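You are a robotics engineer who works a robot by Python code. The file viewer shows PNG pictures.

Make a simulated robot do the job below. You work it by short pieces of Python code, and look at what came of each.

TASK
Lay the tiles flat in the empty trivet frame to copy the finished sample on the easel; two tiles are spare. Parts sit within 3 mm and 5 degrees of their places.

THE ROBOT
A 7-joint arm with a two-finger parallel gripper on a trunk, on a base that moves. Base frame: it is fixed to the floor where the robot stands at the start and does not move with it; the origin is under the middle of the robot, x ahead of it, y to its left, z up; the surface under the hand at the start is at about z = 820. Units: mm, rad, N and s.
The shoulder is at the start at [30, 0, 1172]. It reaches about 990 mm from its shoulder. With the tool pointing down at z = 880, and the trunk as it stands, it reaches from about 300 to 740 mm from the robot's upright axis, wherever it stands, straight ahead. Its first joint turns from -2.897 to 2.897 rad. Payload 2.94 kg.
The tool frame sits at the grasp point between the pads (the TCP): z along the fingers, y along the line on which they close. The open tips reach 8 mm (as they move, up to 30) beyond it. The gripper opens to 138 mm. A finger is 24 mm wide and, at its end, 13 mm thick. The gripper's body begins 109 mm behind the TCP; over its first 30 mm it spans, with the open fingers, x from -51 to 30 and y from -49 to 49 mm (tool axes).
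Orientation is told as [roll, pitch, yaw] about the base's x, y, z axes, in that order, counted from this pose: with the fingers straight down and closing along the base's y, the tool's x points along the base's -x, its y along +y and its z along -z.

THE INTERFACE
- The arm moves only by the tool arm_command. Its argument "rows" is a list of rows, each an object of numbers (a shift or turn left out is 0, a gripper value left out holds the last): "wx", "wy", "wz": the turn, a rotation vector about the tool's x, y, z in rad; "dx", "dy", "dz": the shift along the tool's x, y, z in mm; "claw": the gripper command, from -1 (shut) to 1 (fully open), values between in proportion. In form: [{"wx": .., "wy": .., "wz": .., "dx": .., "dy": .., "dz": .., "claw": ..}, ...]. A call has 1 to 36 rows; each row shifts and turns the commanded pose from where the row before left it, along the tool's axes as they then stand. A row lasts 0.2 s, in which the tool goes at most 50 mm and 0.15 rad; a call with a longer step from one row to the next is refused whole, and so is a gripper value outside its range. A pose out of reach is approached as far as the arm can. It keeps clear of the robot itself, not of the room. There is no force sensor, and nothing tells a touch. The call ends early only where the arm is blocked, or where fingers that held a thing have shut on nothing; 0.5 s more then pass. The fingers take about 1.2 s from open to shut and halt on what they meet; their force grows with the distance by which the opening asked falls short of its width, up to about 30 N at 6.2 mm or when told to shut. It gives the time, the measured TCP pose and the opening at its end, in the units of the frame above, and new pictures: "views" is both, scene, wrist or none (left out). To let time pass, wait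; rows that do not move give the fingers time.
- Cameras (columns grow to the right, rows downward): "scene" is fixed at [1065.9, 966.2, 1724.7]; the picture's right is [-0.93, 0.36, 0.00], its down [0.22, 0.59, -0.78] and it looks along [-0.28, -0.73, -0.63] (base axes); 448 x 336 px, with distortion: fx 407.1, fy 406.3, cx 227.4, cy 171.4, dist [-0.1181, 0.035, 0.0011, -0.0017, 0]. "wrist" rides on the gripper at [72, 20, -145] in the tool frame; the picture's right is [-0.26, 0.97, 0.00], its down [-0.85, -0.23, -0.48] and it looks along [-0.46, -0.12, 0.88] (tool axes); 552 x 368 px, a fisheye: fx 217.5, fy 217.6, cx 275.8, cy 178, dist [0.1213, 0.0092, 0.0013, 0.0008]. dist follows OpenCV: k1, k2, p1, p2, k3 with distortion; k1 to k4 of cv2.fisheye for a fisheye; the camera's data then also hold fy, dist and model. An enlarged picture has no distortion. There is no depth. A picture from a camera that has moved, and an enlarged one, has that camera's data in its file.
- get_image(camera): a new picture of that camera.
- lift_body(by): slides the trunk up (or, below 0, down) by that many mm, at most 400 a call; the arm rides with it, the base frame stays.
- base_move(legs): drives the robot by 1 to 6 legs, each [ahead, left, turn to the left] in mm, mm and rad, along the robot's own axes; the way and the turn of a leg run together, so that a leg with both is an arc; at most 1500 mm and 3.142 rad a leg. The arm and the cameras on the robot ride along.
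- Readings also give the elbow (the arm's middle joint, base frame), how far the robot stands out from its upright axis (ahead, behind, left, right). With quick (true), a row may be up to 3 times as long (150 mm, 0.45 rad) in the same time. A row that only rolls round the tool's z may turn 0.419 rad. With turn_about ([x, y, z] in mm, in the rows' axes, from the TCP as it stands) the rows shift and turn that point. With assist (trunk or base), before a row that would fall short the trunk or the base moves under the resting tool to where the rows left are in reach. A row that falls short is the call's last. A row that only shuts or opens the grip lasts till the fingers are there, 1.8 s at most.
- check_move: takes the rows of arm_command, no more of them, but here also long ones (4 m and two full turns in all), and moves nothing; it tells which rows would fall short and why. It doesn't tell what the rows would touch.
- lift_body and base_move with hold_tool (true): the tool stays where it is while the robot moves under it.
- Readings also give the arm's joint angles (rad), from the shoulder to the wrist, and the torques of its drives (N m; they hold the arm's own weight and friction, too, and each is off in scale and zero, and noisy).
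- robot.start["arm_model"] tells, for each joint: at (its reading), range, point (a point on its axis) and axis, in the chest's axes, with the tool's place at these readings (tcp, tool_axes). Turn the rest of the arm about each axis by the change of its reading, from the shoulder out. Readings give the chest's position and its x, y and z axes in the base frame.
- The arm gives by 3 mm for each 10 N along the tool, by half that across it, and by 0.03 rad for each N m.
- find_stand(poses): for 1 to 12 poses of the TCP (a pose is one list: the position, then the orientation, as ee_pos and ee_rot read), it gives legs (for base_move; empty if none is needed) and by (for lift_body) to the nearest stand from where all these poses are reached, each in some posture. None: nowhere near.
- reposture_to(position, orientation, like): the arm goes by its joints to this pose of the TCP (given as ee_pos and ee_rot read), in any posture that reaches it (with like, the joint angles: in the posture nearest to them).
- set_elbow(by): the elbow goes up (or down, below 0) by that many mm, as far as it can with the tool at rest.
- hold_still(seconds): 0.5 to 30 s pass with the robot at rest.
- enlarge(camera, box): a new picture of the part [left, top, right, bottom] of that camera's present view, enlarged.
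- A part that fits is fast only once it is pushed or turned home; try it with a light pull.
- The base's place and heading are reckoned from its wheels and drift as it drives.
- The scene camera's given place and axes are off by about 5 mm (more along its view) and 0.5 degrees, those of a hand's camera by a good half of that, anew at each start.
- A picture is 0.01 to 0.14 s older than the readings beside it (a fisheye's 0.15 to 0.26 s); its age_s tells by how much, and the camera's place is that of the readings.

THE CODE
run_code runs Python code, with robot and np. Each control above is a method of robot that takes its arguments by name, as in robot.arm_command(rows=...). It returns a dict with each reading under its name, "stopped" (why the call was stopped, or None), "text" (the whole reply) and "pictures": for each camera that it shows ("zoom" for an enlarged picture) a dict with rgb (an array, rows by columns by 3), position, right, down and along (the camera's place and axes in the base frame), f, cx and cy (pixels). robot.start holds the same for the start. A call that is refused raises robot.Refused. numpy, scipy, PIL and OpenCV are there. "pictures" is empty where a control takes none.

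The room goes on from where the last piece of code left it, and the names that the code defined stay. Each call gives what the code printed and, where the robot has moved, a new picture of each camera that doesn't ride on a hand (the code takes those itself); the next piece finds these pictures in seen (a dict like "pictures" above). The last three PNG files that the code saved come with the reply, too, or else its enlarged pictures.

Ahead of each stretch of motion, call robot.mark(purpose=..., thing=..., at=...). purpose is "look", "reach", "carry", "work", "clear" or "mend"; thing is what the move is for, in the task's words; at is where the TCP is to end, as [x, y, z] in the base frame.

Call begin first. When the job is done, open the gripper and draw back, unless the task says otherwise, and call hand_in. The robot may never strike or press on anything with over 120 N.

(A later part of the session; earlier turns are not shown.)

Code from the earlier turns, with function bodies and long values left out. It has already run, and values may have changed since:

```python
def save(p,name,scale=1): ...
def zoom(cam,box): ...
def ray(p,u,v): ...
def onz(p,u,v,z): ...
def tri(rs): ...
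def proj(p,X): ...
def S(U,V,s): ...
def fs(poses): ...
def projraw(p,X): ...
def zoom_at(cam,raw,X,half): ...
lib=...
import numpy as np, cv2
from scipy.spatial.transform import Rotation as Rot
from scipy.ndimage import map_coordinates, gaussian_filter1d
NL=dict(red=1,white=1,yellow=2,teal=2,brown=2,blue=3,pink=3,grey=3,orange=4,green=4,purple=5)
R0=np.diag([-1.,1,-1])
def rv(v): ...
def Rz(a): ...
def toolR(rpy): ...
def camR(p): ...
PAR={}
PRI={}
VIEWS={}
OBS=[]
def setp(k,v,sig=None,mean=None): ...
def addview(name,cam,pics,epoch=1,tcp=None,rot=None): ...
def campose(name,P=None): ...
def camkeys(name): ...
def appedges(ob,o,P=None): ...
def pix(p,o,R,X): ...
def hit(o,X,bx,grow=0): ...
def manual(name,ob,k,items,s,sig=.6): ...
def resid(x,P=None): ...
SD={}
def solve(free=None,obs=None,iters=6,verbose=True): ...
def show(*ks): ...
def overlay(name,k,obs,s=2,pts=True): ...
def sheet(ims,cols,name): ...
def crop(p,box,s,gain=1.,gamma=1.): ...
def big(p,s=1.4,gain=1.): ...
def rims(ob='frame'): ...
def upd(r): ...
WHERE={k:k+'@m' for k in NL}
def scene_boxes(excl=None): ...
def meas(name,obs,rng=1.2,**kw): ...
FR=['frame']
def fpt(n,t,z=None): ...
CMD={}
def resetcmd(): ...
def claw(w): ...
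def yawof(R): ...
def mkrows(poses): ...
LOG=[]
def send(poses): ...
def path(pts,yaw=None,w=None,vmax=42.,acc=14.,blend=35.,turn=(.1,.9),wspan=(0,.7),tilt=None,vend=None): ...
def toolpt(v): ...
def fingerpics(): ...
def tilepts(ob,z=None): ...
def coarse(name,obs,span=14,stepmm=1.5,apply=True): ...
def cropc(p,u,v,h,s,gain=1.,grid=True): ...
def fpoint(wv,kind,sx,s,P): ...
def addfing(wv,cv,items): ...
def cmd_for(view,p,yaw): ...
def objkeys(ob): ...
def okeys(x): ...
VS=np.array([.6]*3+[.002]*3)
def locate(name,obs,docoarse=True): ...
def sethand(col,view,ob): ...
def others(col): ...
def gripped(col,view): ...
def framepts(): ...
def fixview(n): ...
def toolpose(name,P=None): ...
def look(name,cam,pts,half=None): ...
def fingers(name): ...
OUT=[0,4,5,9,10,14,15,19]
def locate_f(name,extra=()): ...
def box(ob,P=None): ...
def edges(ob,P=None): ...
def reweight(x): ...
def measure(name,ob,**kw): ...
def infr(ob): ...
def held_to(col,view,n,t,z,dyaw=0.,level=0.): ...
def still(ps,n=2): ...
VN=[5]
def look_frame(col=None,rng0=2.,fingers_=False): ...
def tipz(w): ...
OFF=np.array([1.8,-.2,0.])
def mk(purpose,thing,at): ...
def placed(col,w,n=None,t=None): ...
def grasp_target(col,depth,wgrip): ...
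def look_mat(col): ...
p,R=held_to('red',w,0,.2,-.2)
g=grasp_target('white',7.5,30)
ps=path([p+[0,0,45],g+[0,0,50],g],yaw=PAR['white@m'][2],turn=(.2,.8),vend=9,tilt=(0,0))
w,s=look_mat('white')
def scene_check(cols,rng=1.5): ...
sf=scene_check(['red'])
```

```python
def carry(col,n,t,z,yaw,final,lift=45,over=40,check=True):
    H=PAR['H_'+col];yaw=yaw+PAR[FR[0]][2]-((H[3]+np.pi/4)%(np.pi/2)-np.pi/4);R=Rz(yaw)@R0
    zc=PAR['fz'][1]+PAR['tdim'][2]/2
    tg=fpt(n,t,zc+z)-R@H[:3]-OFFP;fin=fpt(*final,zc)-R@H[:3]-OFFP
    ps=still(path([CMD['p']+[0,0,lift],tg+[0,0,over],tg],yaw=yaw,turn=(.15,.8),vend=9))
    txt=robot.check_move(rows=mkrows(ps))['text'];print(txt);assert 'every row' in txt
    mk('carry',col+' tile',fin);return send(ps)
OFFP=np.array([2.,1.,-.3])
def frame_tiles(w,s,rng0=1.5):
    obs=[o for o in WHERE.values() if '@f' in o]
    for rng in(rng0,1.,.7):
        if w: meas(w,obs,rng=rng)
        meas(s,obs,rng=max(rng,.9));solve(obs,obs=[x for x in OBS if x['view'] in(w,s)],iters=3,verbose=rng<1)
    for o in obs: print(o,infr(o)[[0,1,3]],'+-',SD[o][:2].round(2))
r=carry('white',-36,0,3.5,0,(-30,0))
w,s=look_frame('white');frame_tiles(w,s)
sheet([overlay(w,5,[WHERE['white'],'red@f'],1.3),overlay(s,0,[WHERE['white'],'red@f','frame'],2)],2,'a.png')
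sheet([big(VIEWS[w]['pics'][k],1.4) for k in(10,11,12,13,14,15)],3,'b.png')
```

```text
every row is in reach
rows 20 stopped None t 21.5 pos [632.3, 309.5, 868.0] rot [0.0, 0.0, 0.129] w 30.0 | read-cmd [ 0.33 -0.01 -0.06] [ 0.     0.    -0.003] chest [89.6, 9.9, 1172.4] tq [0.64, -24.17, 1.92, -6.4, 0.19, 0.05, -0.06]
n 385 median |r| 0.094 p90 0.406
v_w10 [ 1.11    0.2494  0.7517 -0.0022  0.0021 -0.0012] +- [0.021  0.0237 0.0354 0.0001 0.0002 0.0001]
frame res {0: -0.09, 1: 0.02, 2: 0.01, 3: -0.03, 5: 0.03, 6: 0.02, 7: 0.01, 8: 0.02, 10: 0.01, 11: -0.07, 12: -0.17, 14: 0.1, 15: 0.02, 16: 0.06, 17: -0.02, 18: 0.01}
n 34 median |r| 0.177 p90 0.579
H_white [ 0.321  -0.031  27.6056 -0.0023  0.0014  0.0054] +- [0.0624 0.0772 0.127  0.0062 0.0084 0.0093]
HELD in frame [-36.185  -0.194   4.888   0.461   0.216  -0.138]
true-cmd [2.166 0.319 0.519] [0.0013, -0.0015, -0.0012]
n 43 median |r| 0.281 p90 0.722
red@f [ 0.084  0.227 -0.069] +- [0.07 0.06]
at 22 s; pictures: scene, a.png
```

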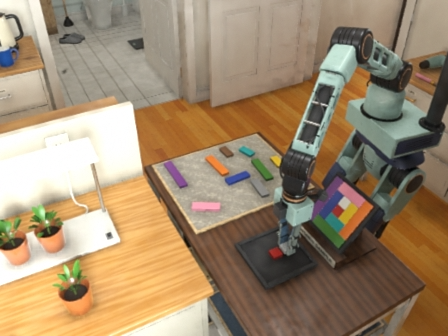

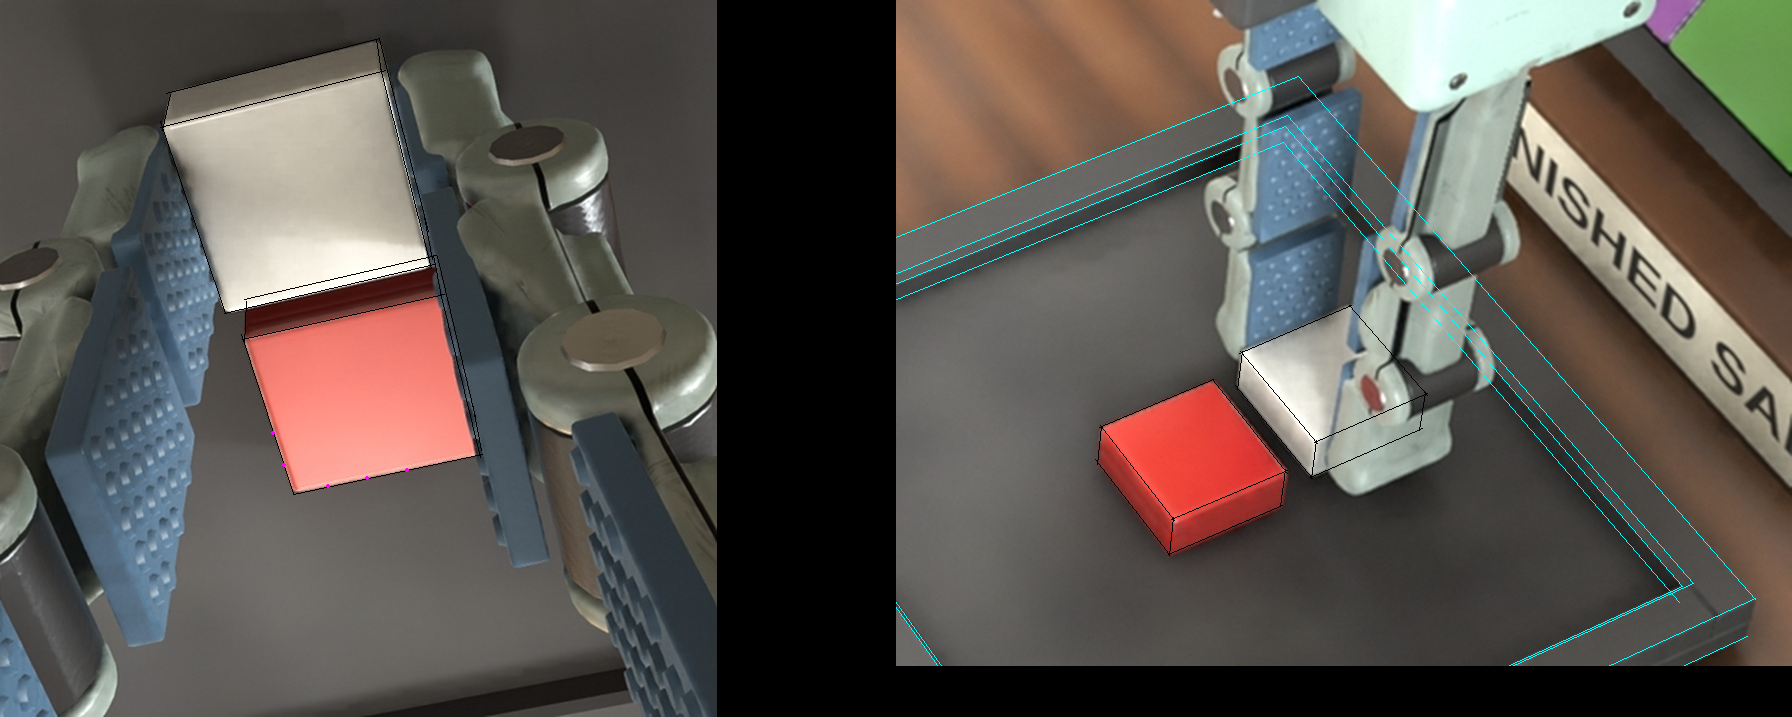

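View /workdir/runs/start0/b.png

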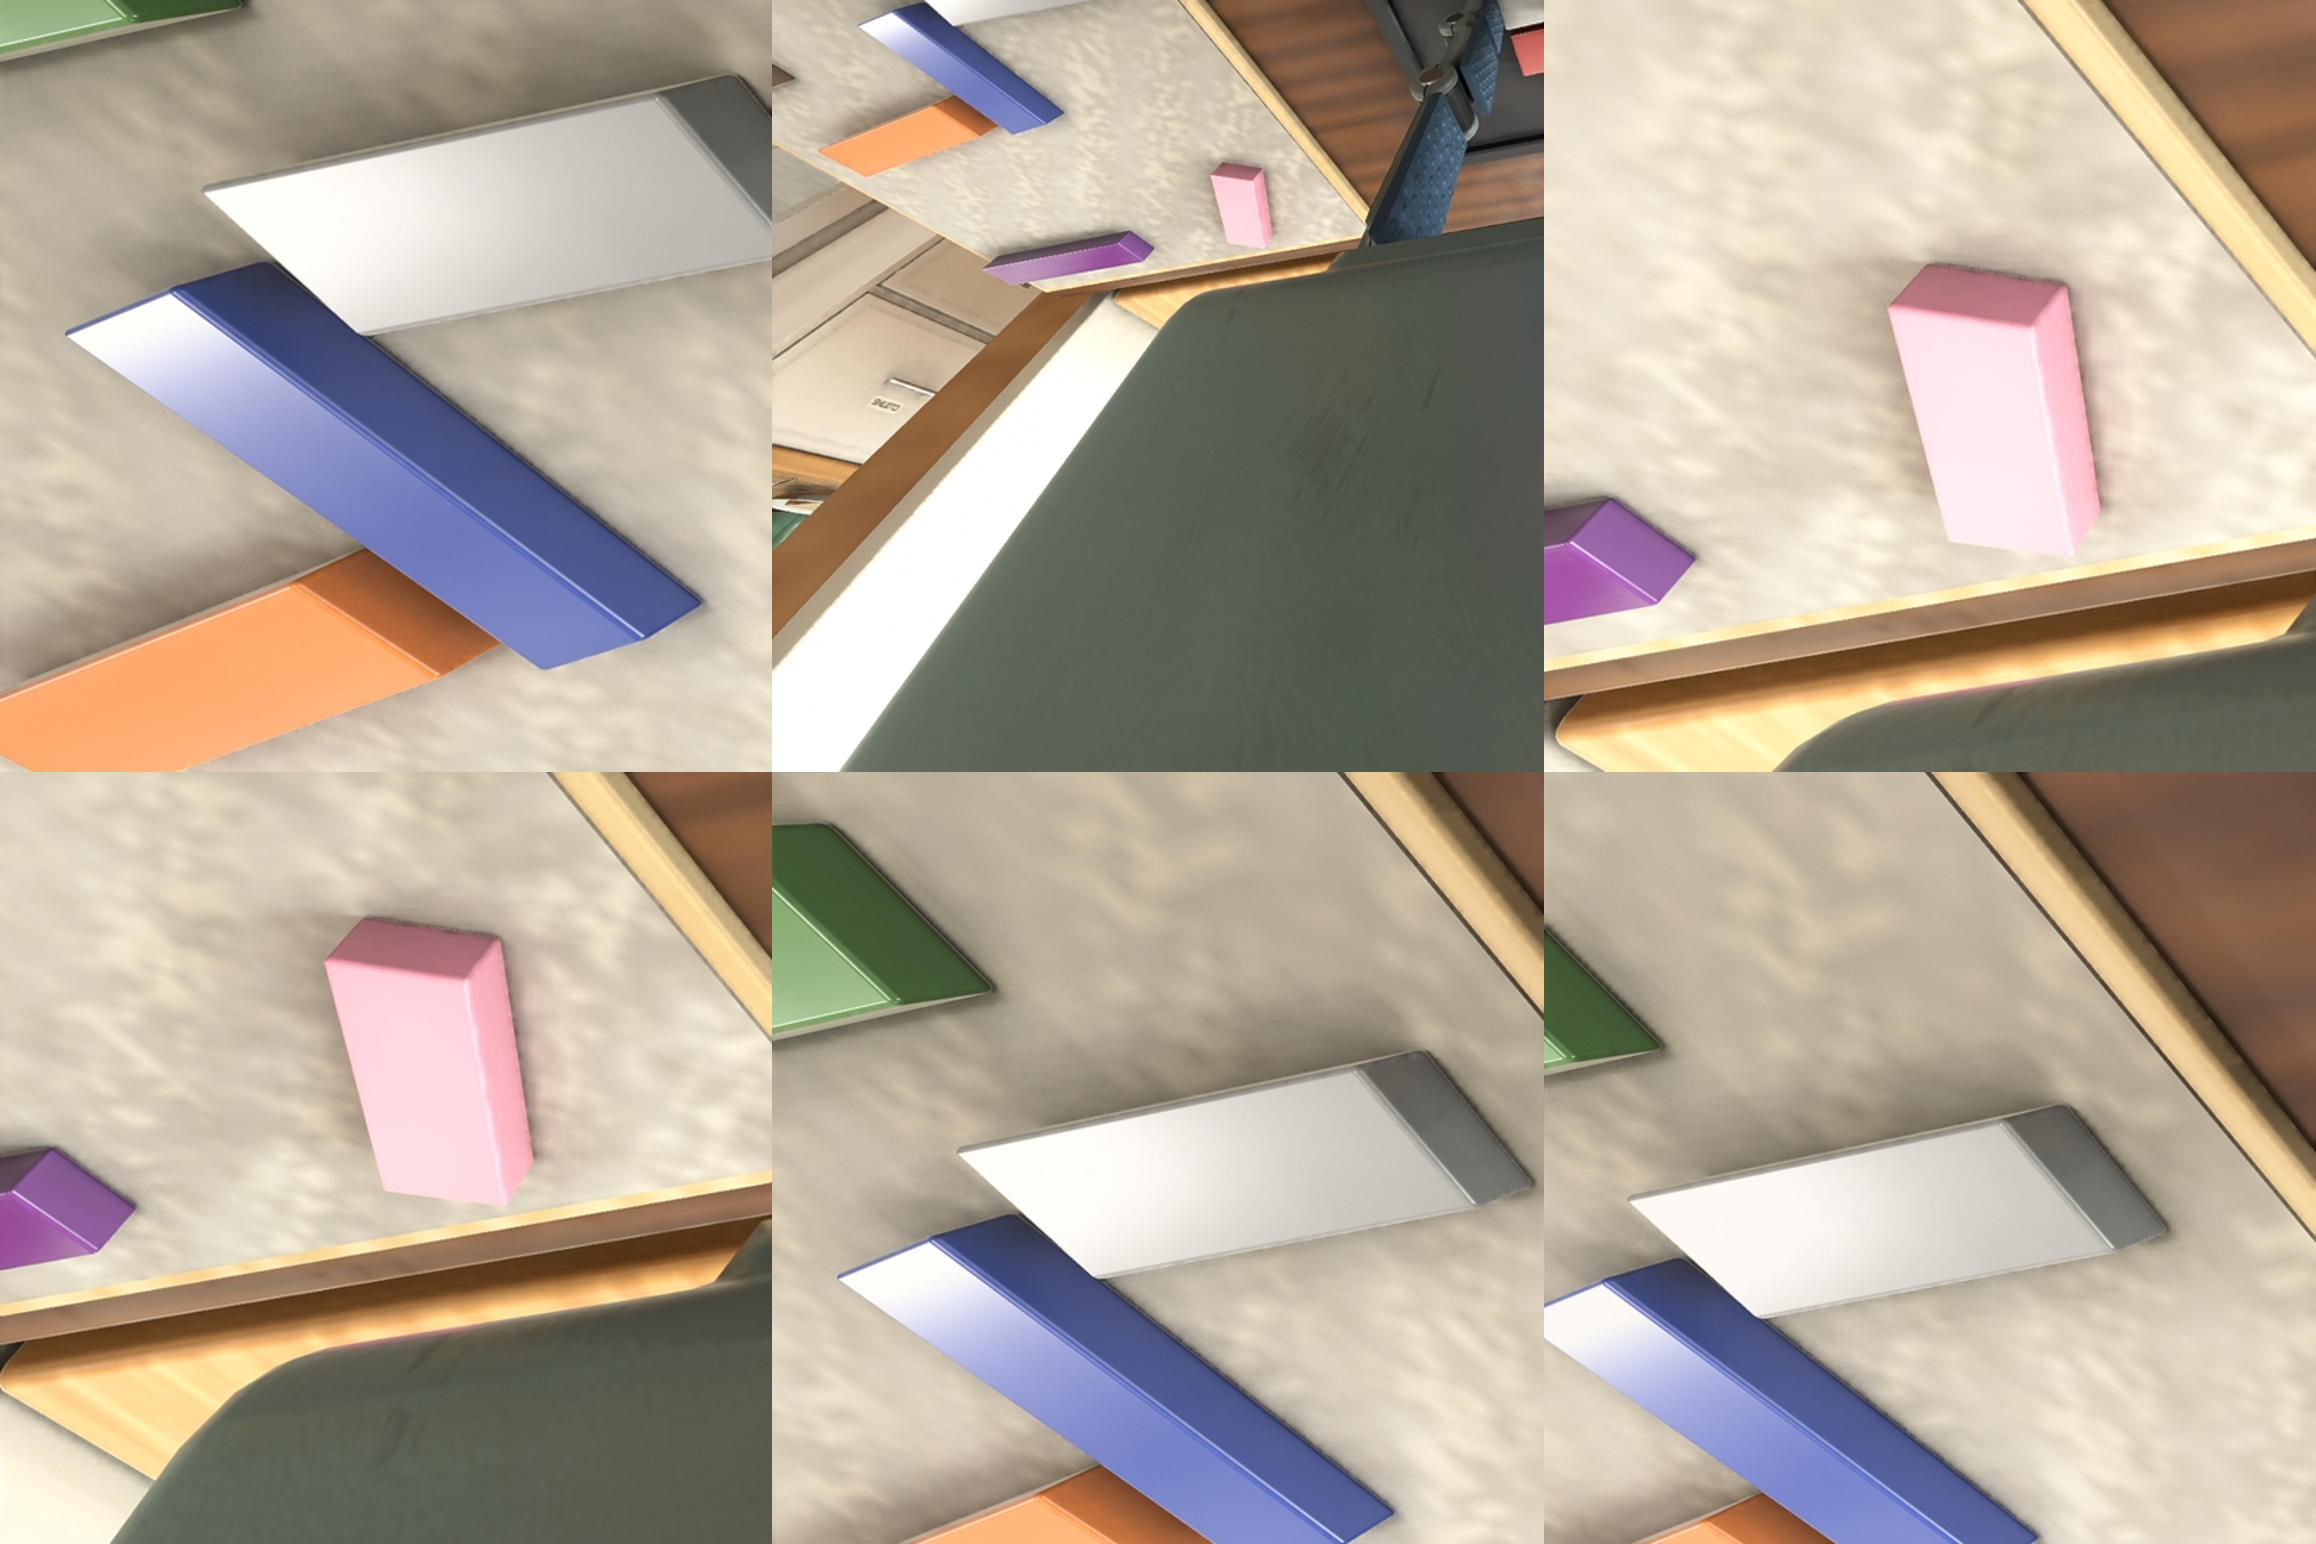

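```python
PRI['tdim']=(np.array([30,.4,12,1.]),np.array([.01,.1,.02,.05]))
def static_obs(): return [x for x in OBS if x['ob'].endswith('@m') or x['ob'].startswith('fr') or 'fn' in x]
solve(obs=static_obs(),iters=3);show('scene','wrist','tdim','zmat','fdim','fz','frame','g_w2','g_w3')
solve(['H_white','red@f'],obs=[x for x in OBS if x['view'] in(w,s)],iters=3);print(infr(WHERE['white']),infr('red@f'))
ps=[(*held_to('white',w,*x),None) for x in[(-33.5,0,2.4),(-31,0,1.),(-30,0,.5)]]
r=send(still(ps))
w,s=look_frame('white');frame_tiles(w,s)
def view_place(w,s,k=0):
    obs=[o for o in WHERE.values() if '@m' not in o]
    sheet([overlay(w,k,obs,1.2,pts=False),overlay(s,0,obs,1.9,pts=False).crop((60,0,760,632))],2,'a.png')
view_place(w,s,5)
```

```text
n 4439 median |r| 0.107 p90 0.395
scene [-3.6159 -4.1737 -3.961   0.0054  0.0033 -0.0055] +- [0.8582 0.5645 0.694  0.0003 0.0007 0.0006]
wrist [-0.9908 -4.0573  1.7441 -0.0009 -0.0004 -0.0001] +- [0.1421 0.2645 0.4647 0.0006 0.0007 0.0008]
tdim [29.9911  0.6096 12.0755  0.9684] +- [0.0095 0.0242 0.0179 0.0291]
zmat [827.196] +- [0.5524]
fdim [172.4335 150.733    1.4776   1.6252] +- [0.0965 0.092  0.0206 0.0456]
fz [836.6651 829.8329 823.8368] +- [0.5537 0.5559 0.5606]
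frame [669.3914 314.       0.1206] +- [0.2947 0.2533 0.0009]
g_w2 [41.9926 29.4789] +- [0.2028 0.5349]
g_w3 [29.9391 29.1487] +- [0.216  0.6188]
n 77 median |r| 0.232 p90 0.660
[-36.215  -0.161   4.996   0.503   0.24   -0.251] [ 0.068  0.171  0.    -0.131  0.     0.   ]
rows 5 stopped None t 22.6 pos [638.7, 310.6, 862.2] rot [0.001, -0.003, 0.123] w 30.0 | read-cmd [ 0.58  0.19 -1.37] [ 0.001 -0.003 -0.   ] chest [89.5, 9.9, 1172.4] tq [0.43, -24.07, 1.79, -6.14, 0.11, -0.07, 0.04]
n 333 median |r| 0.168 p90 0.453
v_w11 [ 0.8434  0.5537 -0.5493 -0.0018  0.0031 -0.0031] +- [0.0279 0.0242 0.0394 0.0002 0.0002 0.0001]
frame res {0: 0.02, 1: 0.15, 2: 0.13, 3: 0.17, 5: -0.08, 6: -0.01, 7: -0.02, 8: -0.02, 10: 0.26, 12: 0.01, 15: -0.44, 16: -0.45, 17: -0.48, 18: -0.48}
n 18 median |r| 0.247 p90 0.402
H_white [ 0.0882  0.1338 27.9156  0.0053 -0.0009  0.0079] +- [0.1149 0.0869 0.2501 0.0074 0.0093 0.0098]
HELD in frame [-28.025   0.106  -0.507   0.254   0.43    0.014]
true-cmd [ 3.53   0.181 -0.287] [0.0008, -0.0003, -0.0038]
n 40 median |r| 0.208 p90 0.537
red@f [ 0.654  0.24  -0.172] +- [0.08 0.06]
at 23 s; pictures: scene, a.png
```

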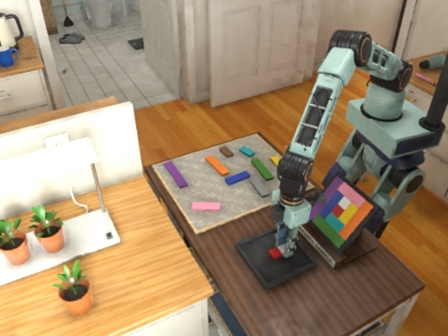

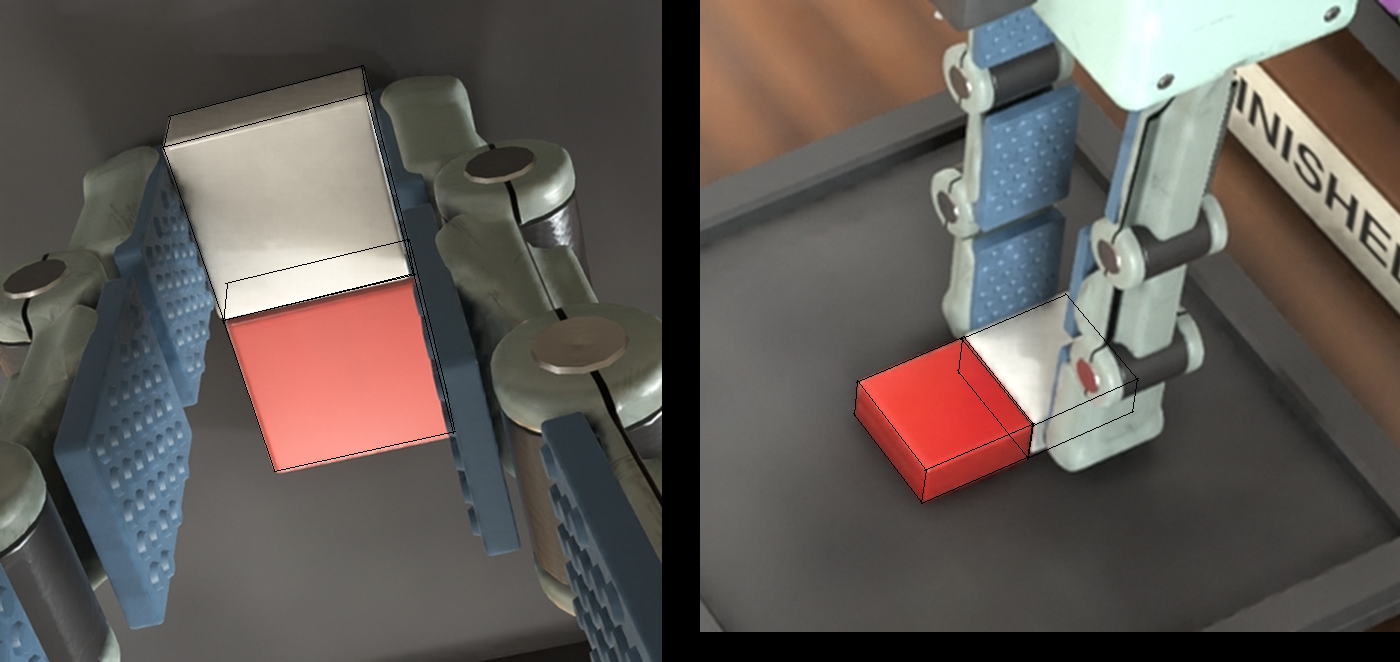

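```python
def refit_frame(w,s):
    old=FR[0];new='frame_'+s
    if new!=old: setp(new,PAR[old],[3,3,.03]);FR[0]=new
    OBS[:]=[x for x in OBS if not(x['view'] in(w,s) and x['ob'].startswith('frame'))]
    free=[new]
    if w: PRI['v_'+w]=(np.zeros(6),np.array([3]*3+[.004]*3));free.append('v_'+w)
    nr=[o for o in WHERE.values() if o.endswith('@m')]
    sel=lambda:[x for x in OBS if x['view'] in(w,s) and (x['ob']==new or x['ob'] in nr)]
    for rng,only in((2,OUT),(1.2,OUT),(.7,None)):
        if w: meas(w,[new],rng=rng,only=only);meas(w,nr,rng=max(rng,1))
        meas(s,[new],rng=max(rng,1),only=only);solve(free,obs=sel(),iters=3,verbose=rng<1)
    print('frame shift from start',Rz(-PAR['frame'][2])[:2,:2]@(PAR[new]-PAR['frame'])[:2],np.degrees(PAR[new][2]-PAR['frame'][2]).round(2))
    for x in sel():
        if x['ob']==new: r_=resid(x);print(x['view'],{int(i):round(float(np.median(r_[x['I']==i])),2) for i in np.unique(x['I'])})
def refit_held(col,w,s,rng0=2.):
    for rng in(rng0,1.,.7): meas(w,[WHERE[col]],rng=rng);meas(s,[WHERE[col]],rng=max(rng,1));solve(['H_'+col],obs=[x for x in OBS if x['view'] in(w,s)],iters=3,verbose=rng<1)
    show('H_'+col);print('HELD in frame',infr(WHERE[col]))
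refit_frame(w,s);refit_held('white',w,s);frame_tiles(w,s)
view_place(w,s,5)
```

```text
n 513 median |r| 0.133 p90 0.450
frame shift from start [-0.125  0.064] -0.1
w11 {0: 0.0, 1: 0.11, 2: 0.1, 3: 0.11, 5: -0.08, 6: -0.01, 7: -0.01, 8: 0.0, 10: 0.22, 12: -0.03, 15: -0.49, 16: -0.5, 17: -0.53, 18: -0.52}
s11 {0: 0.04, 1: 0.11, 2: 0.09, 3: -0.1, 5: -0.03, 9: -0.06, 10: 0.14, 11: -0.04, 12: -0.03, 13: -0.13, 15: -0.03, 19: -0.09}
n 19 median |r| 0.239 p90 0.435
H_white [ 0.1405  0.1165 27.7531  0.0022 -0.0035  0.006 ] +- [0.112  0.0892 0.2405 0.0074 0.0092 0.0097]
HELD in frame [-28.026   0.079  -0.362   0.173   0.32    0.171]
n 39 median |r| 0.160 p90 0.407
red@f [ 0.761  0.244 -0.094] +- [0.08 0.06]
at 23 s; pictures: a.png
```

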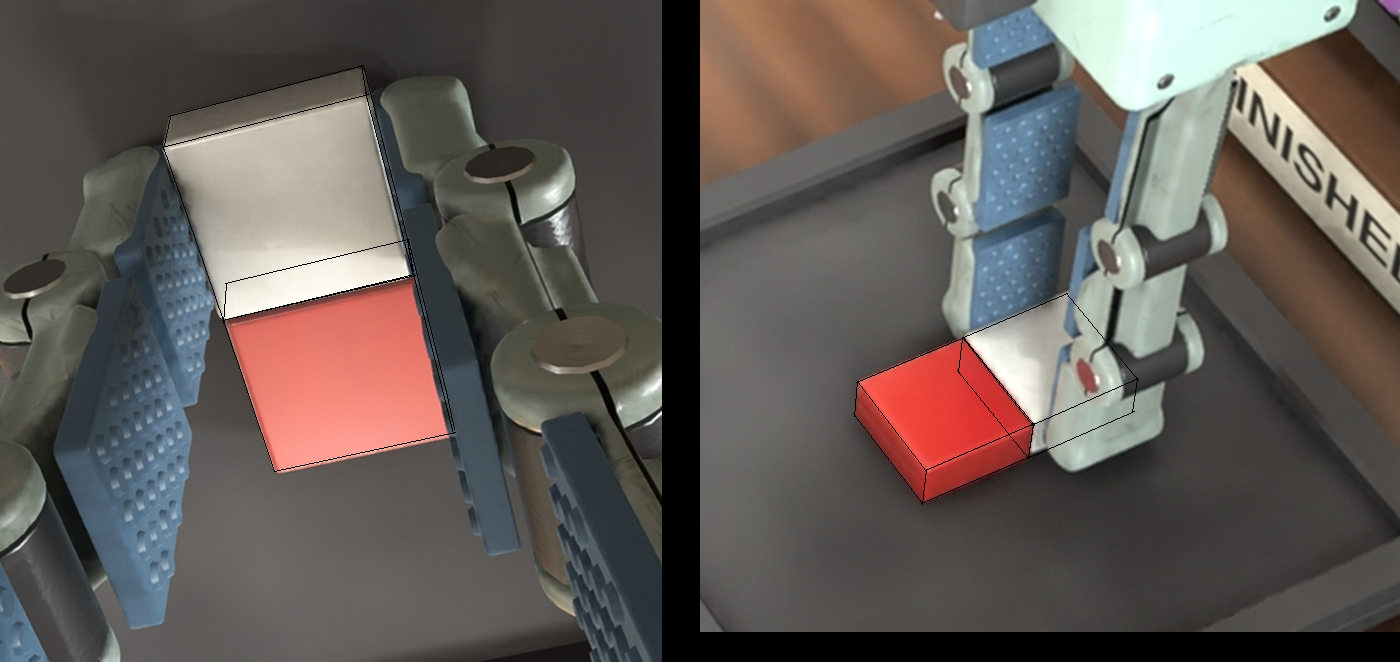

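```python
src=lib[lib.index('def measure('):lib.index('def manual(')]
src=src.replace('def measure(name,ob,rng=1.2,','def _measure(name,ob,chroma=False,rng=1.2,')
src=src.replace("if vis[i]==0 or","if vis[i]==0 or (chroma and vis[i]==2) or")
src=src.replace("            if near*ppm<4: continue","            if chroma: near=99\n            if near*ppm<4: continue")
src=src.replace("            g=np.linalg.norm(","            if chroma: prof=prof/(prof.sum(1,keepdims=True)+10)*400\n            g=np.linalg.norm(")
exec(src)
def refit_frame(w,s,verbose=True):
    old=FR[0];new='frame_'+s
    if new!=old: setp(new,PAR[old],[3,3,.03]);FR[0]=new
    OBS[:]=[x for x in OBS if not(x['view'] in(w,s) and x['ob'].startswith('frame'))]
    free=[new]
    if w: PRI['v_'+w]=(np.zeros(6),np.array([3]*3+[.003]*3));free.append('v_'+w)
    nr=[o for o in WHERE.values() if o.endswith('@m')]
    sel=lambda:[x for x in OBS if x['view'] in(w,s) and (x['ob']==new or x['ob'] in nr)]
    for rng,only in((3,OUT),(1.5,OUT),(.7,None)):
        if w: meas(w,[new],rng=rng,only=only,chroma=only is not None);meas(w,nr,rng=max(rng*.8,1))
        meas(s,[new],rng=max(rng,1),only=only,chroma=only is not None);solve(free,obs=sel(),iters=3,verbose=rng<1)
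    print('frame shift from start',Rz(-PAR['frame'][2])[:2,:2]@(PAR[new]-PAR['frame'])[:2],np.degrees(PAR[new][2]-PAR['frame'][2]).round(2))
    for x in sel():
        if x['ob']==new and (x['view']==w or not w): r_=resid(x);print(x['view'],{int(i):round(float(np.median(r_[x['I']==i])),2) for i in np.unique(x['I'])})
def look_frame(col=None,rng0=2.):
    VN[0]+=1;w,s='w%d'%VN[0],'s%d'%VN[0]
    nr=[o for o in WHERE.values() if o.endswith('@m') and o.split('@')[0] in('grey','pink','blue','purple','green','brown')]
    pts=[toolpt([0,0,25])]+[[*x,55] for x in framepts()]+fingerpics()
    if col and NL[col]>1:
        H=PAR['H_'+col];ax=R0@Rz(H[3])[:,0]
        pts+=[toolpt(H[:3]+ax*d*(NL[col]*15-15)) for d in(-1,1)]
    pts+=[[*toolpt([0,0,25]),110]]+sum([tilepts(k) for k in nr],[])
    look(w,'wrist',pts);look(s,'scene',[toolpt([0,0,25]),[*fpt(0,0),(52,39)]]+[fpt(a,b) for a in(-45,45) for b in(-45,45)])
    if col: WHERE[col]=col+'@h:'+w
    PAR['v_'+w][:3]=V0
    refit_frame(w,s);show('v_'+w)
    if col: refit_held(col,w,s,rng0)
    frame_tiles(w,s)
    print('true-cmd',toolpose(w)[0]-CMD['p'],Rot.from_matrix(toolpose(w)[1]@CMD['R'].T).as_rotvec().round(4).tolist())
    return w,s
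V0=np.array([.4,.3,0])
refit_frame(w,s);refit_held('white',w,s);frame_tiles(w,s);show('v_'+w);print('true-cmd',toolpose(w)[0]-CMD['p'])
view_place(w,s,5)
```

```text
n 527 median |r| 0.191 p90 0.406
frame shift from start [0.067 0.071] 0.18
w11 {0: -0.38, 1: -0.28, 2: -0.28, 3: 0.51, 5: 0.08, 6: 0.05, 7: 0.05, 8: 0.06, 11: -0.24, 12: 0.46, 14: -0.35, 15: 0.3, 16: 0.37, 17: 0.36, 18: 0.39}
n 23 median |r| 0.143 p90 0.377
H_white [-0.0533  0.1729 28.0372  0.0028  0.0036  0.0041] +- [0.1072 0.0856 0.2122 0.0066 0.009  0.0095]
HELD in frame [-30.164  -0.11   -0.058   0.268  -0.017  -0.395]
n 40 median |r| 0.317 p90 0.735
red@f [ 0.136 -0.091 -0.493] +- [0.08 0.06]
v_w11 [-1.4227 -0.0741  0.0196  0.0012 -0.0005  0.0028] +- [0.0487 0.0443 0.0446 0.0002 0.0002 0.0002]
true-cmd [ 1.264 -0.447  0.282]
at 23 s; pictures: a.png
```

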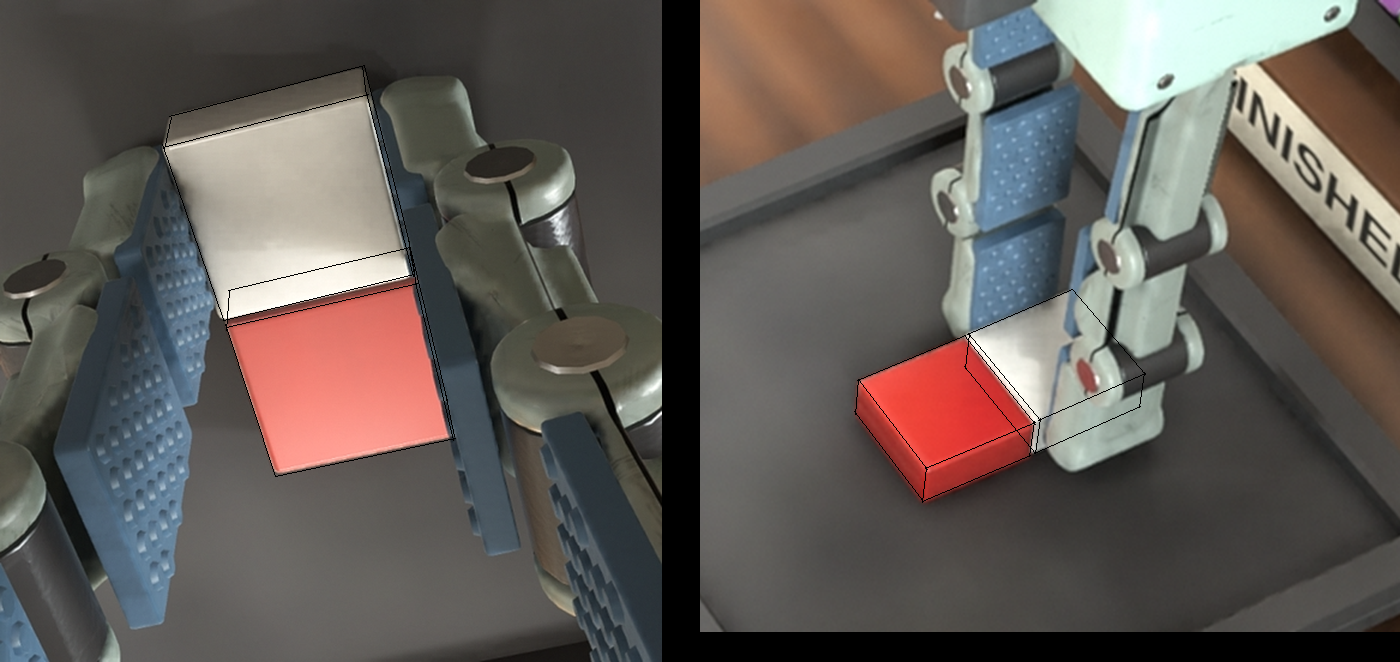

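```python
def profiles(name,ob,span=7.,step=9.):
    v=VIEWS[name];o,R=campose(name);A,B,vis=appedges(ob,o);occ=fingers(name)+scene_boxes(ob)+([] if ob.startswith('frame') else rims(FR[0]))
    ss=np.arange(-span,span+.01,.1);Wd=[];Pr=[]
    for i in range(len(A)):
        L=np.linalg.norm(B[i]-A[i])
        if vis[i]==0 or L<15: continue
        u=(B[i]-A[i])/L;n=max(2,int((L-6)/step))
        for j in range(n):
            X=A[i]+u*(3+(L-6)*(j+.5)/n)
            if ((X-o)@R)[2]<20 or any(hit(o,Y,b,.7) for b in occ for Y in(X-2*u,X+2*u)): continue
            w3=np.cross(u,X-o);w3/=np.linalg.norm(w3);best=None
            for p in v['pics']:
                q=pix(p,o,R,[X-4*w3,X+4*w3]);H,W=p['rgb'].shape[:2]
                if q.min()>12 and q[:,0].max()<W-13 and q[:,1].max()<H-13 and(best is None or p['f']>best['f']): best=p
            if best is None: continue
            p=best;G=pix(p,o,R,(X+np.linspace(-2,2,9)[:,None,None]*u+ss[None,:,None]*w3).reshape(-1,3)).reshape(9,-1,2)
            if '_f' not in p: p['_f']=[np.ascontiguousarray(p['rgb'][...,c]).astype(np.float32) for c in range(3)]
            prof=np.stack([map_coordinates(p['_f'][c],[G[...,1],G[...,0]],order=1,mode='nearest').mean(0) for c in range(3)],1)
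            g=np.linalg.norm(gaussian_filter1d(prof,1.3,axis=0,order=1),axis=1)
            g=gaussian_filter1d(np.sqrt(g),2);g-=gaussian_filter1d(g,10)
            Wd.append(w3);Pr.append(g)
    return Wd,Pr,span
def align(pairs,lim=(4,4,4)):
    """shift of the object that fits best"""
    Wd=[];Pr=[]
    for name,ob in pairs: a,b,span=profiles(name,ob);Wd+=a;Pr+=b
    if not Wd: return np.zeros(3)
    Wd=np.array(Wd);Pr=np.array(Pr)
    D=np.stack(np.meshgrid(*[np.arange(-l,l+.01,.25) for l in lim]),-1).reshape(-1,3)
    I=np.clip(((D@Wd.T+span)*10).round().astype(int),0,Pr.shape[1]-1)
    return D[Pr[np.arange(len(Pr))[None],I].mean(1).argmax()]
def refit_frame(w,s,verbose=True):
    old=FR[0];new='frame_'+s
    if new!=old: setp(new,PAR[old],[3,3,.03]);FR[0]=new
    OBS[:]=[x for x in OBS if not(x['view'] in(w,s) and x['ob'].startswith('frame'))]
    nr=[o for o in WHERE.values() if o.endswith('@m')]
    sel=lambda:[x for x in OBS if x['view'] in(w,s) and (x['ob']==new or x['ob'] in nr)]
    PAR[new][:2]+=align([(s,new)],(4,4,0))[:2]
    for rng in(1.2,1.): meas(s,[new],rng=rng);solve([new],obs=sel(),iters=3,verbose=False)
    if w:
        PRI['v_'+w]=(np.zeros(6),np.array([3]*3+[.003]*3));PAR['v_'+w][:]=0
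        PAR['v_'+w][:3]-=align([(w,new)])
        for rng in(.9,.7,.6):
            meas(w,[new],rng=rng);meas(w,nr,rng=1.5);solve([new,'v_'+w],obs=sel(),iters=3,verbose=rng<.65)
    print('frame shift from start',Rz(-PAR['frame'][2])[:2,:2]@(PAR[new]-PAR['frame'])[:2],np.degrees(PAR[new][2]-PAR['frame'][2]).round(2))
    for x in sel():
        if x['ob']==new and (x['view']==w or not w): r_=resid(x);print(x['view'],{int(i):round(float(np.median(r_[x['I']==i])),2) for i in np.unique(x['I'])})
refit_frame(w,s);refit_held('white',w,s);frame_tiles(w,s);show('v_'+w);print('true-cmd',toolpose(w)[0]-CMD['p'])
view_place(w,s,5)
```

```text
n 544 median |r| 0.072 p90 0.371
frame shift from start [-0.036  0.058] 0.03
w11 {0: -0.11, 1: -0.01, 2: -0.01, 3: 0.01, 5: -0.02, 6: 0.01, 7: 0.01, 8: 0.02, 10: -0.01, 11: -0.06, 12: -0.12, 14: 0.1, 15: -0.01, 16: 0.02, 17: -0.01, 18: 0.02}
n 19 median |r| 0.239 p90 0.413
H_white [ 0.1029  0.1282 27.8679  0.003  -0.0023  0.0061] +- [0.1107 0.0879 0.2344 0.0073 0.0091 0.0097]
HELD in frame [-29.181   0.012  -0.291   0.259   0.208   0.042]
n 39 median |r| 0.106 p90 0.675
red@f [ 0.463  0.18  -0.73 ] +- [0.07 0.06]
v_w11 [-0.3739  0.3322 -0.3816 -0.0007  0.0012 -0.    ] +- [0.0388 0.0407 0.0354 0.0001 0.0002 0.0001]
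true-cmd [ 2.313 -0.041 -0.119]
at 23 s; pictures: a.png
```

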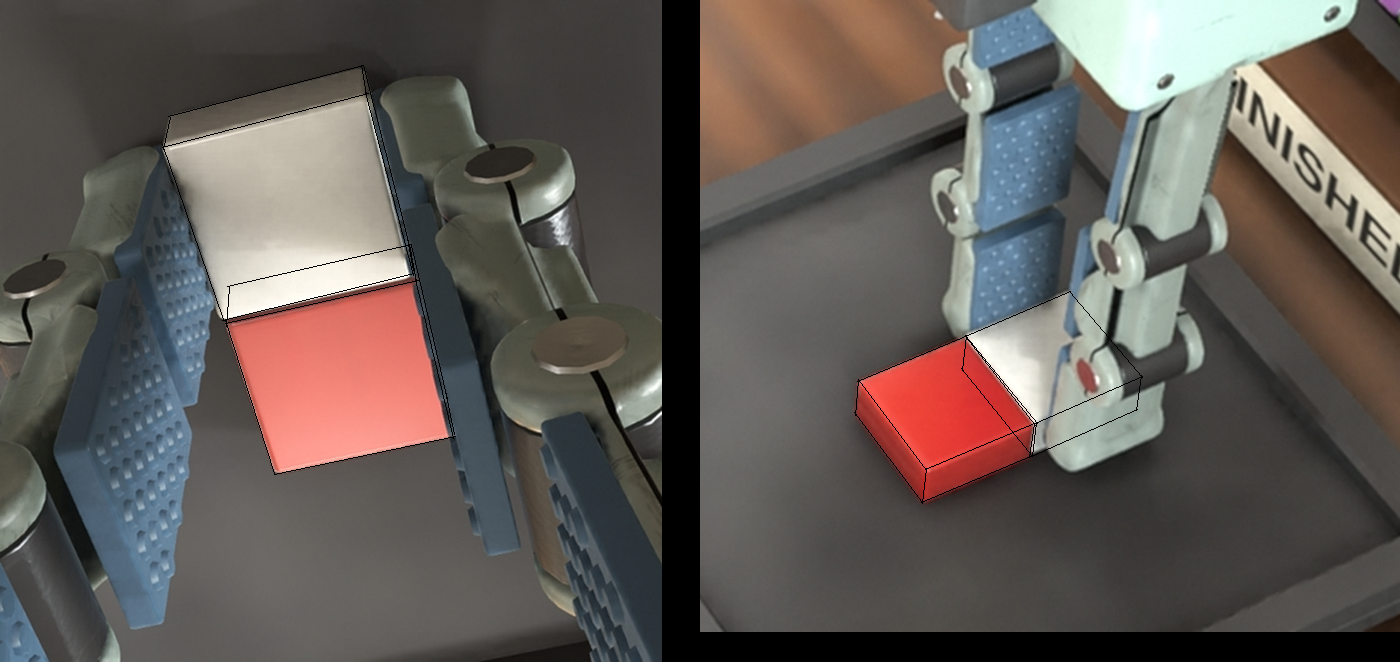

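```python
def tipz(w): return 29.6-62+np.sqrt(62**2-((w-44)/2)**2)
def release(col,w,wopen,n=None,t=None):
    mk('clear',col+' tile',CMD['p']);r=send([(CMD['p'].copy(),CMD['R'].copy(),float(wopen))]);placed(col,w,n,t)
def fetch(col,yaw,wopen,wgrip,depth,close=True,up=0.,squeeze=4.5,lift=45):
    g=grasp_target(col,depth,wgrip)
    ps=path([CMD['p']+[0,0,lift],g+[0,0,50],g+[0,0,up]],yaw=yaw,w=wopen,wspan=(.2,.6),turn=(.17,.8),vend=9,tilt=(0,0))
    txt=robot.check_move(rows=mkrows(ps))['text'];print(txt);assert 'every row' in txt
    mk('reach',col+' tile',g)
    return send(still(ps,1)+[(ps[-1][0],ps[-1][1],wgrip-squeeze)] if close else still(ps))
def after_grip(col):
    w,s=look_mat(col);gripped(col,w);print('true-cmd',toolpose(w)[0]-CMD['p'])
    sf=scene_check([]);refit_frame(None,sf);frame_tiles(None,sf)
    obs=[o for o in WHERE.values() if '@f' in o]
    sheet([overlay(w,0,[WHERE[col]],1.),overlay(w,1,[WHERE[col]],1.),overlay(s,0,[WHERE[col]],1.5,pts=False),overlay(sf,0,[],1.5)],2,'a.png')
    return w,s
release('white',w,42)
fetch('yellow',PAR['yellow@m'][2]-np.pi/2,74,59.6,7.5)
w,s=after_grip('yellow')
```

```text
rows 1 stopped None t 23.4 pos [638.7, 310.5, 862.2] rot [0.001, -0.003, 0.123] w 42.0 | read-cmd [ 0.58  0.09 -1.37] [ 0.001 -0.003 -0.   ] chest [89.6, 9.9, 1172.3] tq [0.57, -23.77, 2.41, -6.78, 0.22, -0.02, 0.04]
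every row is in reach
rows 18 stopped None t 28.0 pos [470.8, -74.9, 860.7] rot [-0.002, 0.004, 0.079] w 59.5 | read-cmd [ 0.8  -0.91 -0.18] [-0.002  0.004  0.   ] chest [89.6, 9.9, 1172.3] tq [-0.02, -15.77, 1.56, -3.06, 0.19, -0.03, -0.02]
n 48 median |r| 0.111 p90 0.241
v_w12 [-1.4258  0.0563 -0.6149 -0.0017 -0.0075 -0.0045] +- [0.2618 0.3366 0.4382 0.0021 0.0023 0.0022]
n 40 median |r| 0.070 p90 0.412
moved by grip [-0.168 -0.021 -0.003]
H_yellow [-0.8514 -0.2205 26.7147  1.5715  0.0062 -0.0042] +- [0.]
true-cmd [ 0.594  0.036 -0.937]
frame shift from start [-0.076  0.083] 0.01
s13 {0: 0.01, 1: 0.06, 2: 0.05, 3: -0.21, 5: 0.05, 9: -0.07, 10: 0.27, 11: -0.02, 12: -0.03, 13: 0.0, 15: -0.0, 19: -0.04}
n 43 median |r| 0.046 p90 0.644
red@f [ 0.538  0.317 -0.421] +- [0.09 0.1 ]
white@f [-29.364  -0.495  -0.177] +- [0.13 0.1 ]
at 28 s; pictures: scene, a.png
```

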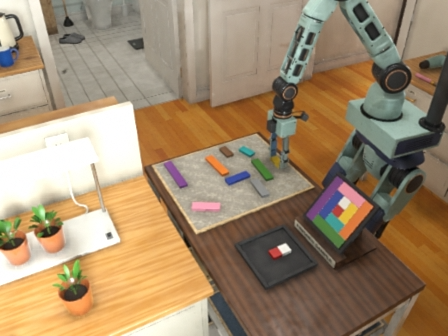

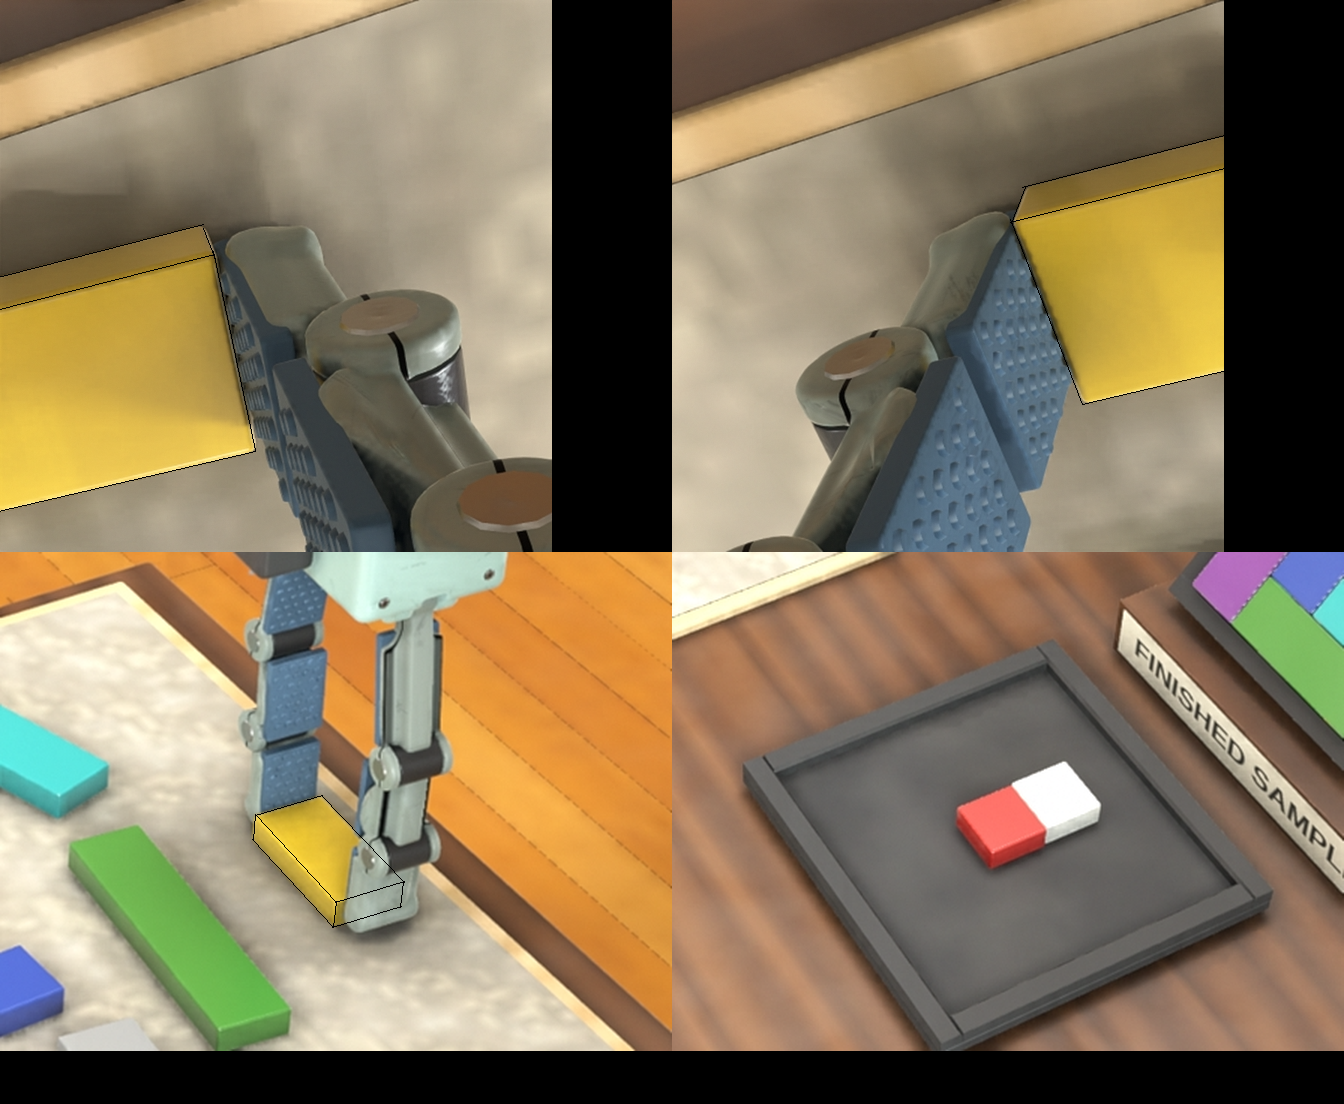

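```python
def easel_clear(ps):
    q=PAR['frame'];F=Rz(q[2]);m=1e9;w=CMD['w'];prev=(CMD['p'],CMD['R'])
    for p,R,ww in ps:
        if ww is not None: w=max(w,ww)
        t=tipz(w);pts=[]
        for sx in(-1,1):
            for sy in(-1,1): pts+=[[sx*16,sy*(w/2+15),t+5],[sx*15,sy*(w/2+25),t-37],[sx*15,sy*(w/2+26),t-77],[sx*51,sy*50,-109],[82+sx*20,20+sy*22,-125]]
        for f in(.33,.66,1):
            X=(prev[0]+(p-prev[0])*f+np.array(pts)@R.T-[q[0],q[1],0])@F
            dn=np.where(X[:,2]<870,X[:,0]+108,np.minimum((X[:,0]+120+(X[:,2]-868)*.82)*.77,np.hypot(np.maximum(X[:,0]+108,0),X[:,2]-870)))
            d=np.linalg.norm(np.maximum(np.stack([dn,-75-X[:,1],X[:,1]-120,X[:,2]-1005],1),0),axis=1);m=min(m,d.min())
        prev=(p,R)
    return m
def go(ps):
    txt=robot.check_move(rows=mkrows(ps))['text'];c=easel_clear(ps);print(txt,'| easel clearance %.0f'%c);assert 'every row' in txt and c>10
    return send(ps)
def carry(col,n,t,z,yaw,final,lift=45,over=40,via=()):
    H=PAR['H_'+col];yaw=yaw+PAR[FR[0]][2]-((H[3]+np.pi/4)%(np.pi/2)-np.pi/4);R=Rz(yaw)@R0
    zc=PAR['fz'][1]+PAR['tdim'][2]/2
    tg=fpt(n,t,zc+z)-R@H[:3]-OFFP;fin=fpt(*final,zc)-R@H[:3]-OFFP
    ps=still(path([CMD['p']+[0,0,lift]]+[[*v,tg[2]+over] for v in via]+[tg+[0,0,over],tg],yaw=yaw,turn=(.12,.8),vend=9,blend=70))
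    mk('carry',col+' tile',fin);return go(ps)
def fetch(col,yaw,wopen,wgrip,depth,close=True,up=0.,squeeze=4.5,lift=45,via=()):
    g=grasp_target(col,depth,wgrip)
    ps=path([CMD['p']+[0,0,lift]]+[[*v,max(g[2]+50,CMD['p'][2]+lift)] for v in via]+[g+[0,0,50],g+[0,0,up]],yaw=yaw,w=wopen,wspan=(.2,.6),turn=(.17,.8),vend=9,tilt=(0,0),blend=70)
    mk('reach',col+' tile',g)
    return go(still(ps,1)+[(ps[-1][0],ps[-1][1],wgrip-squeeze)] if close else still(ps))
OFFP=np.array([2.,.5,.2])
Wp=VIEWS[w]['pics'];addfing(w,w,[(Wp[0],(379,313.5),0,1,1,.3),(Wp[1],(187,355.5),0,1,-1,.3),(Wp[0],(509,498),1,1,1,.4)]);solve(['g_'+w],verbose=False);show('g_'+w);print(tipz(59.5))
PRI['H_yellow'][1][2]=.8;PRI['H_yellow'][0][4:]=0
carry('yellow',-15,36,3.5,np.pi/2,(-15,30),via=[(640,150)])
w,s=look_frame('yellow');view_place(w,s,14)
```

```text
g_w12 [59.2881 29.1317] +- [0.2206 0.386 ]
29.113717982251735
every row is in reach | easel clearance 29
rows 23 stopped None t 32.7 pos [648.7, 347.1, 866.2] rot [-0.006, 0.0, 1.688] w 59.5 | read-cmd [0.74 0.47 0.31] [ 0.001 -0.006 -0.003] chest [89.6, 10.0, 1172.1] tq [0.01, -24.21, 4.63, -6.45, 0.28, -0.08, 0.01]
n 360 median |r| 0.043 p90 0.130
frame shift from start [-0.064  0.047] -0.01
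w14 {0: -0.09, 1: 0.01, 2: 0.04, 3: 0.02, 5: -0.11, 6: 0.06, 7: 0.08, 8: 0.04, 10: -0.08, 11: -0.0, 12: -0.03, 13: 0.0, 15: -0.03, 16: 0.05, 17: 0.03, 18: -0.01}
v_w14 [-0.0388 -0.2953  0.5875  0.0004  0.0006  0.0002] +- [0.0934 0.068  0.0397 0.0009 0.0011 0.0006]
n 72 median |r| 0.077 p90 0.624
H_yellow [-0.8414 -0.1194 26.8902  1.5723  0.0023 -0.0048] +- [0.0344 0.0453 0.0697 0.0021 0.0078 0.0039]
HELD in frame [-15.309  34.99    4.328  -0.123  -0.231   0.026]
n 44 median |r| 0.060 p90 0.413
red@f [ 0.361 -0.012 -0.587] +- [0.07 0.05]
white@f [-29.41   -0.661  -0.317] +- [0.06 0.05]
true-cmd [ 1.707 -0.626  1.2  ] [0.0029, -0.0085, -0.0033]
at 33 s; pictures: scene, a.png
```

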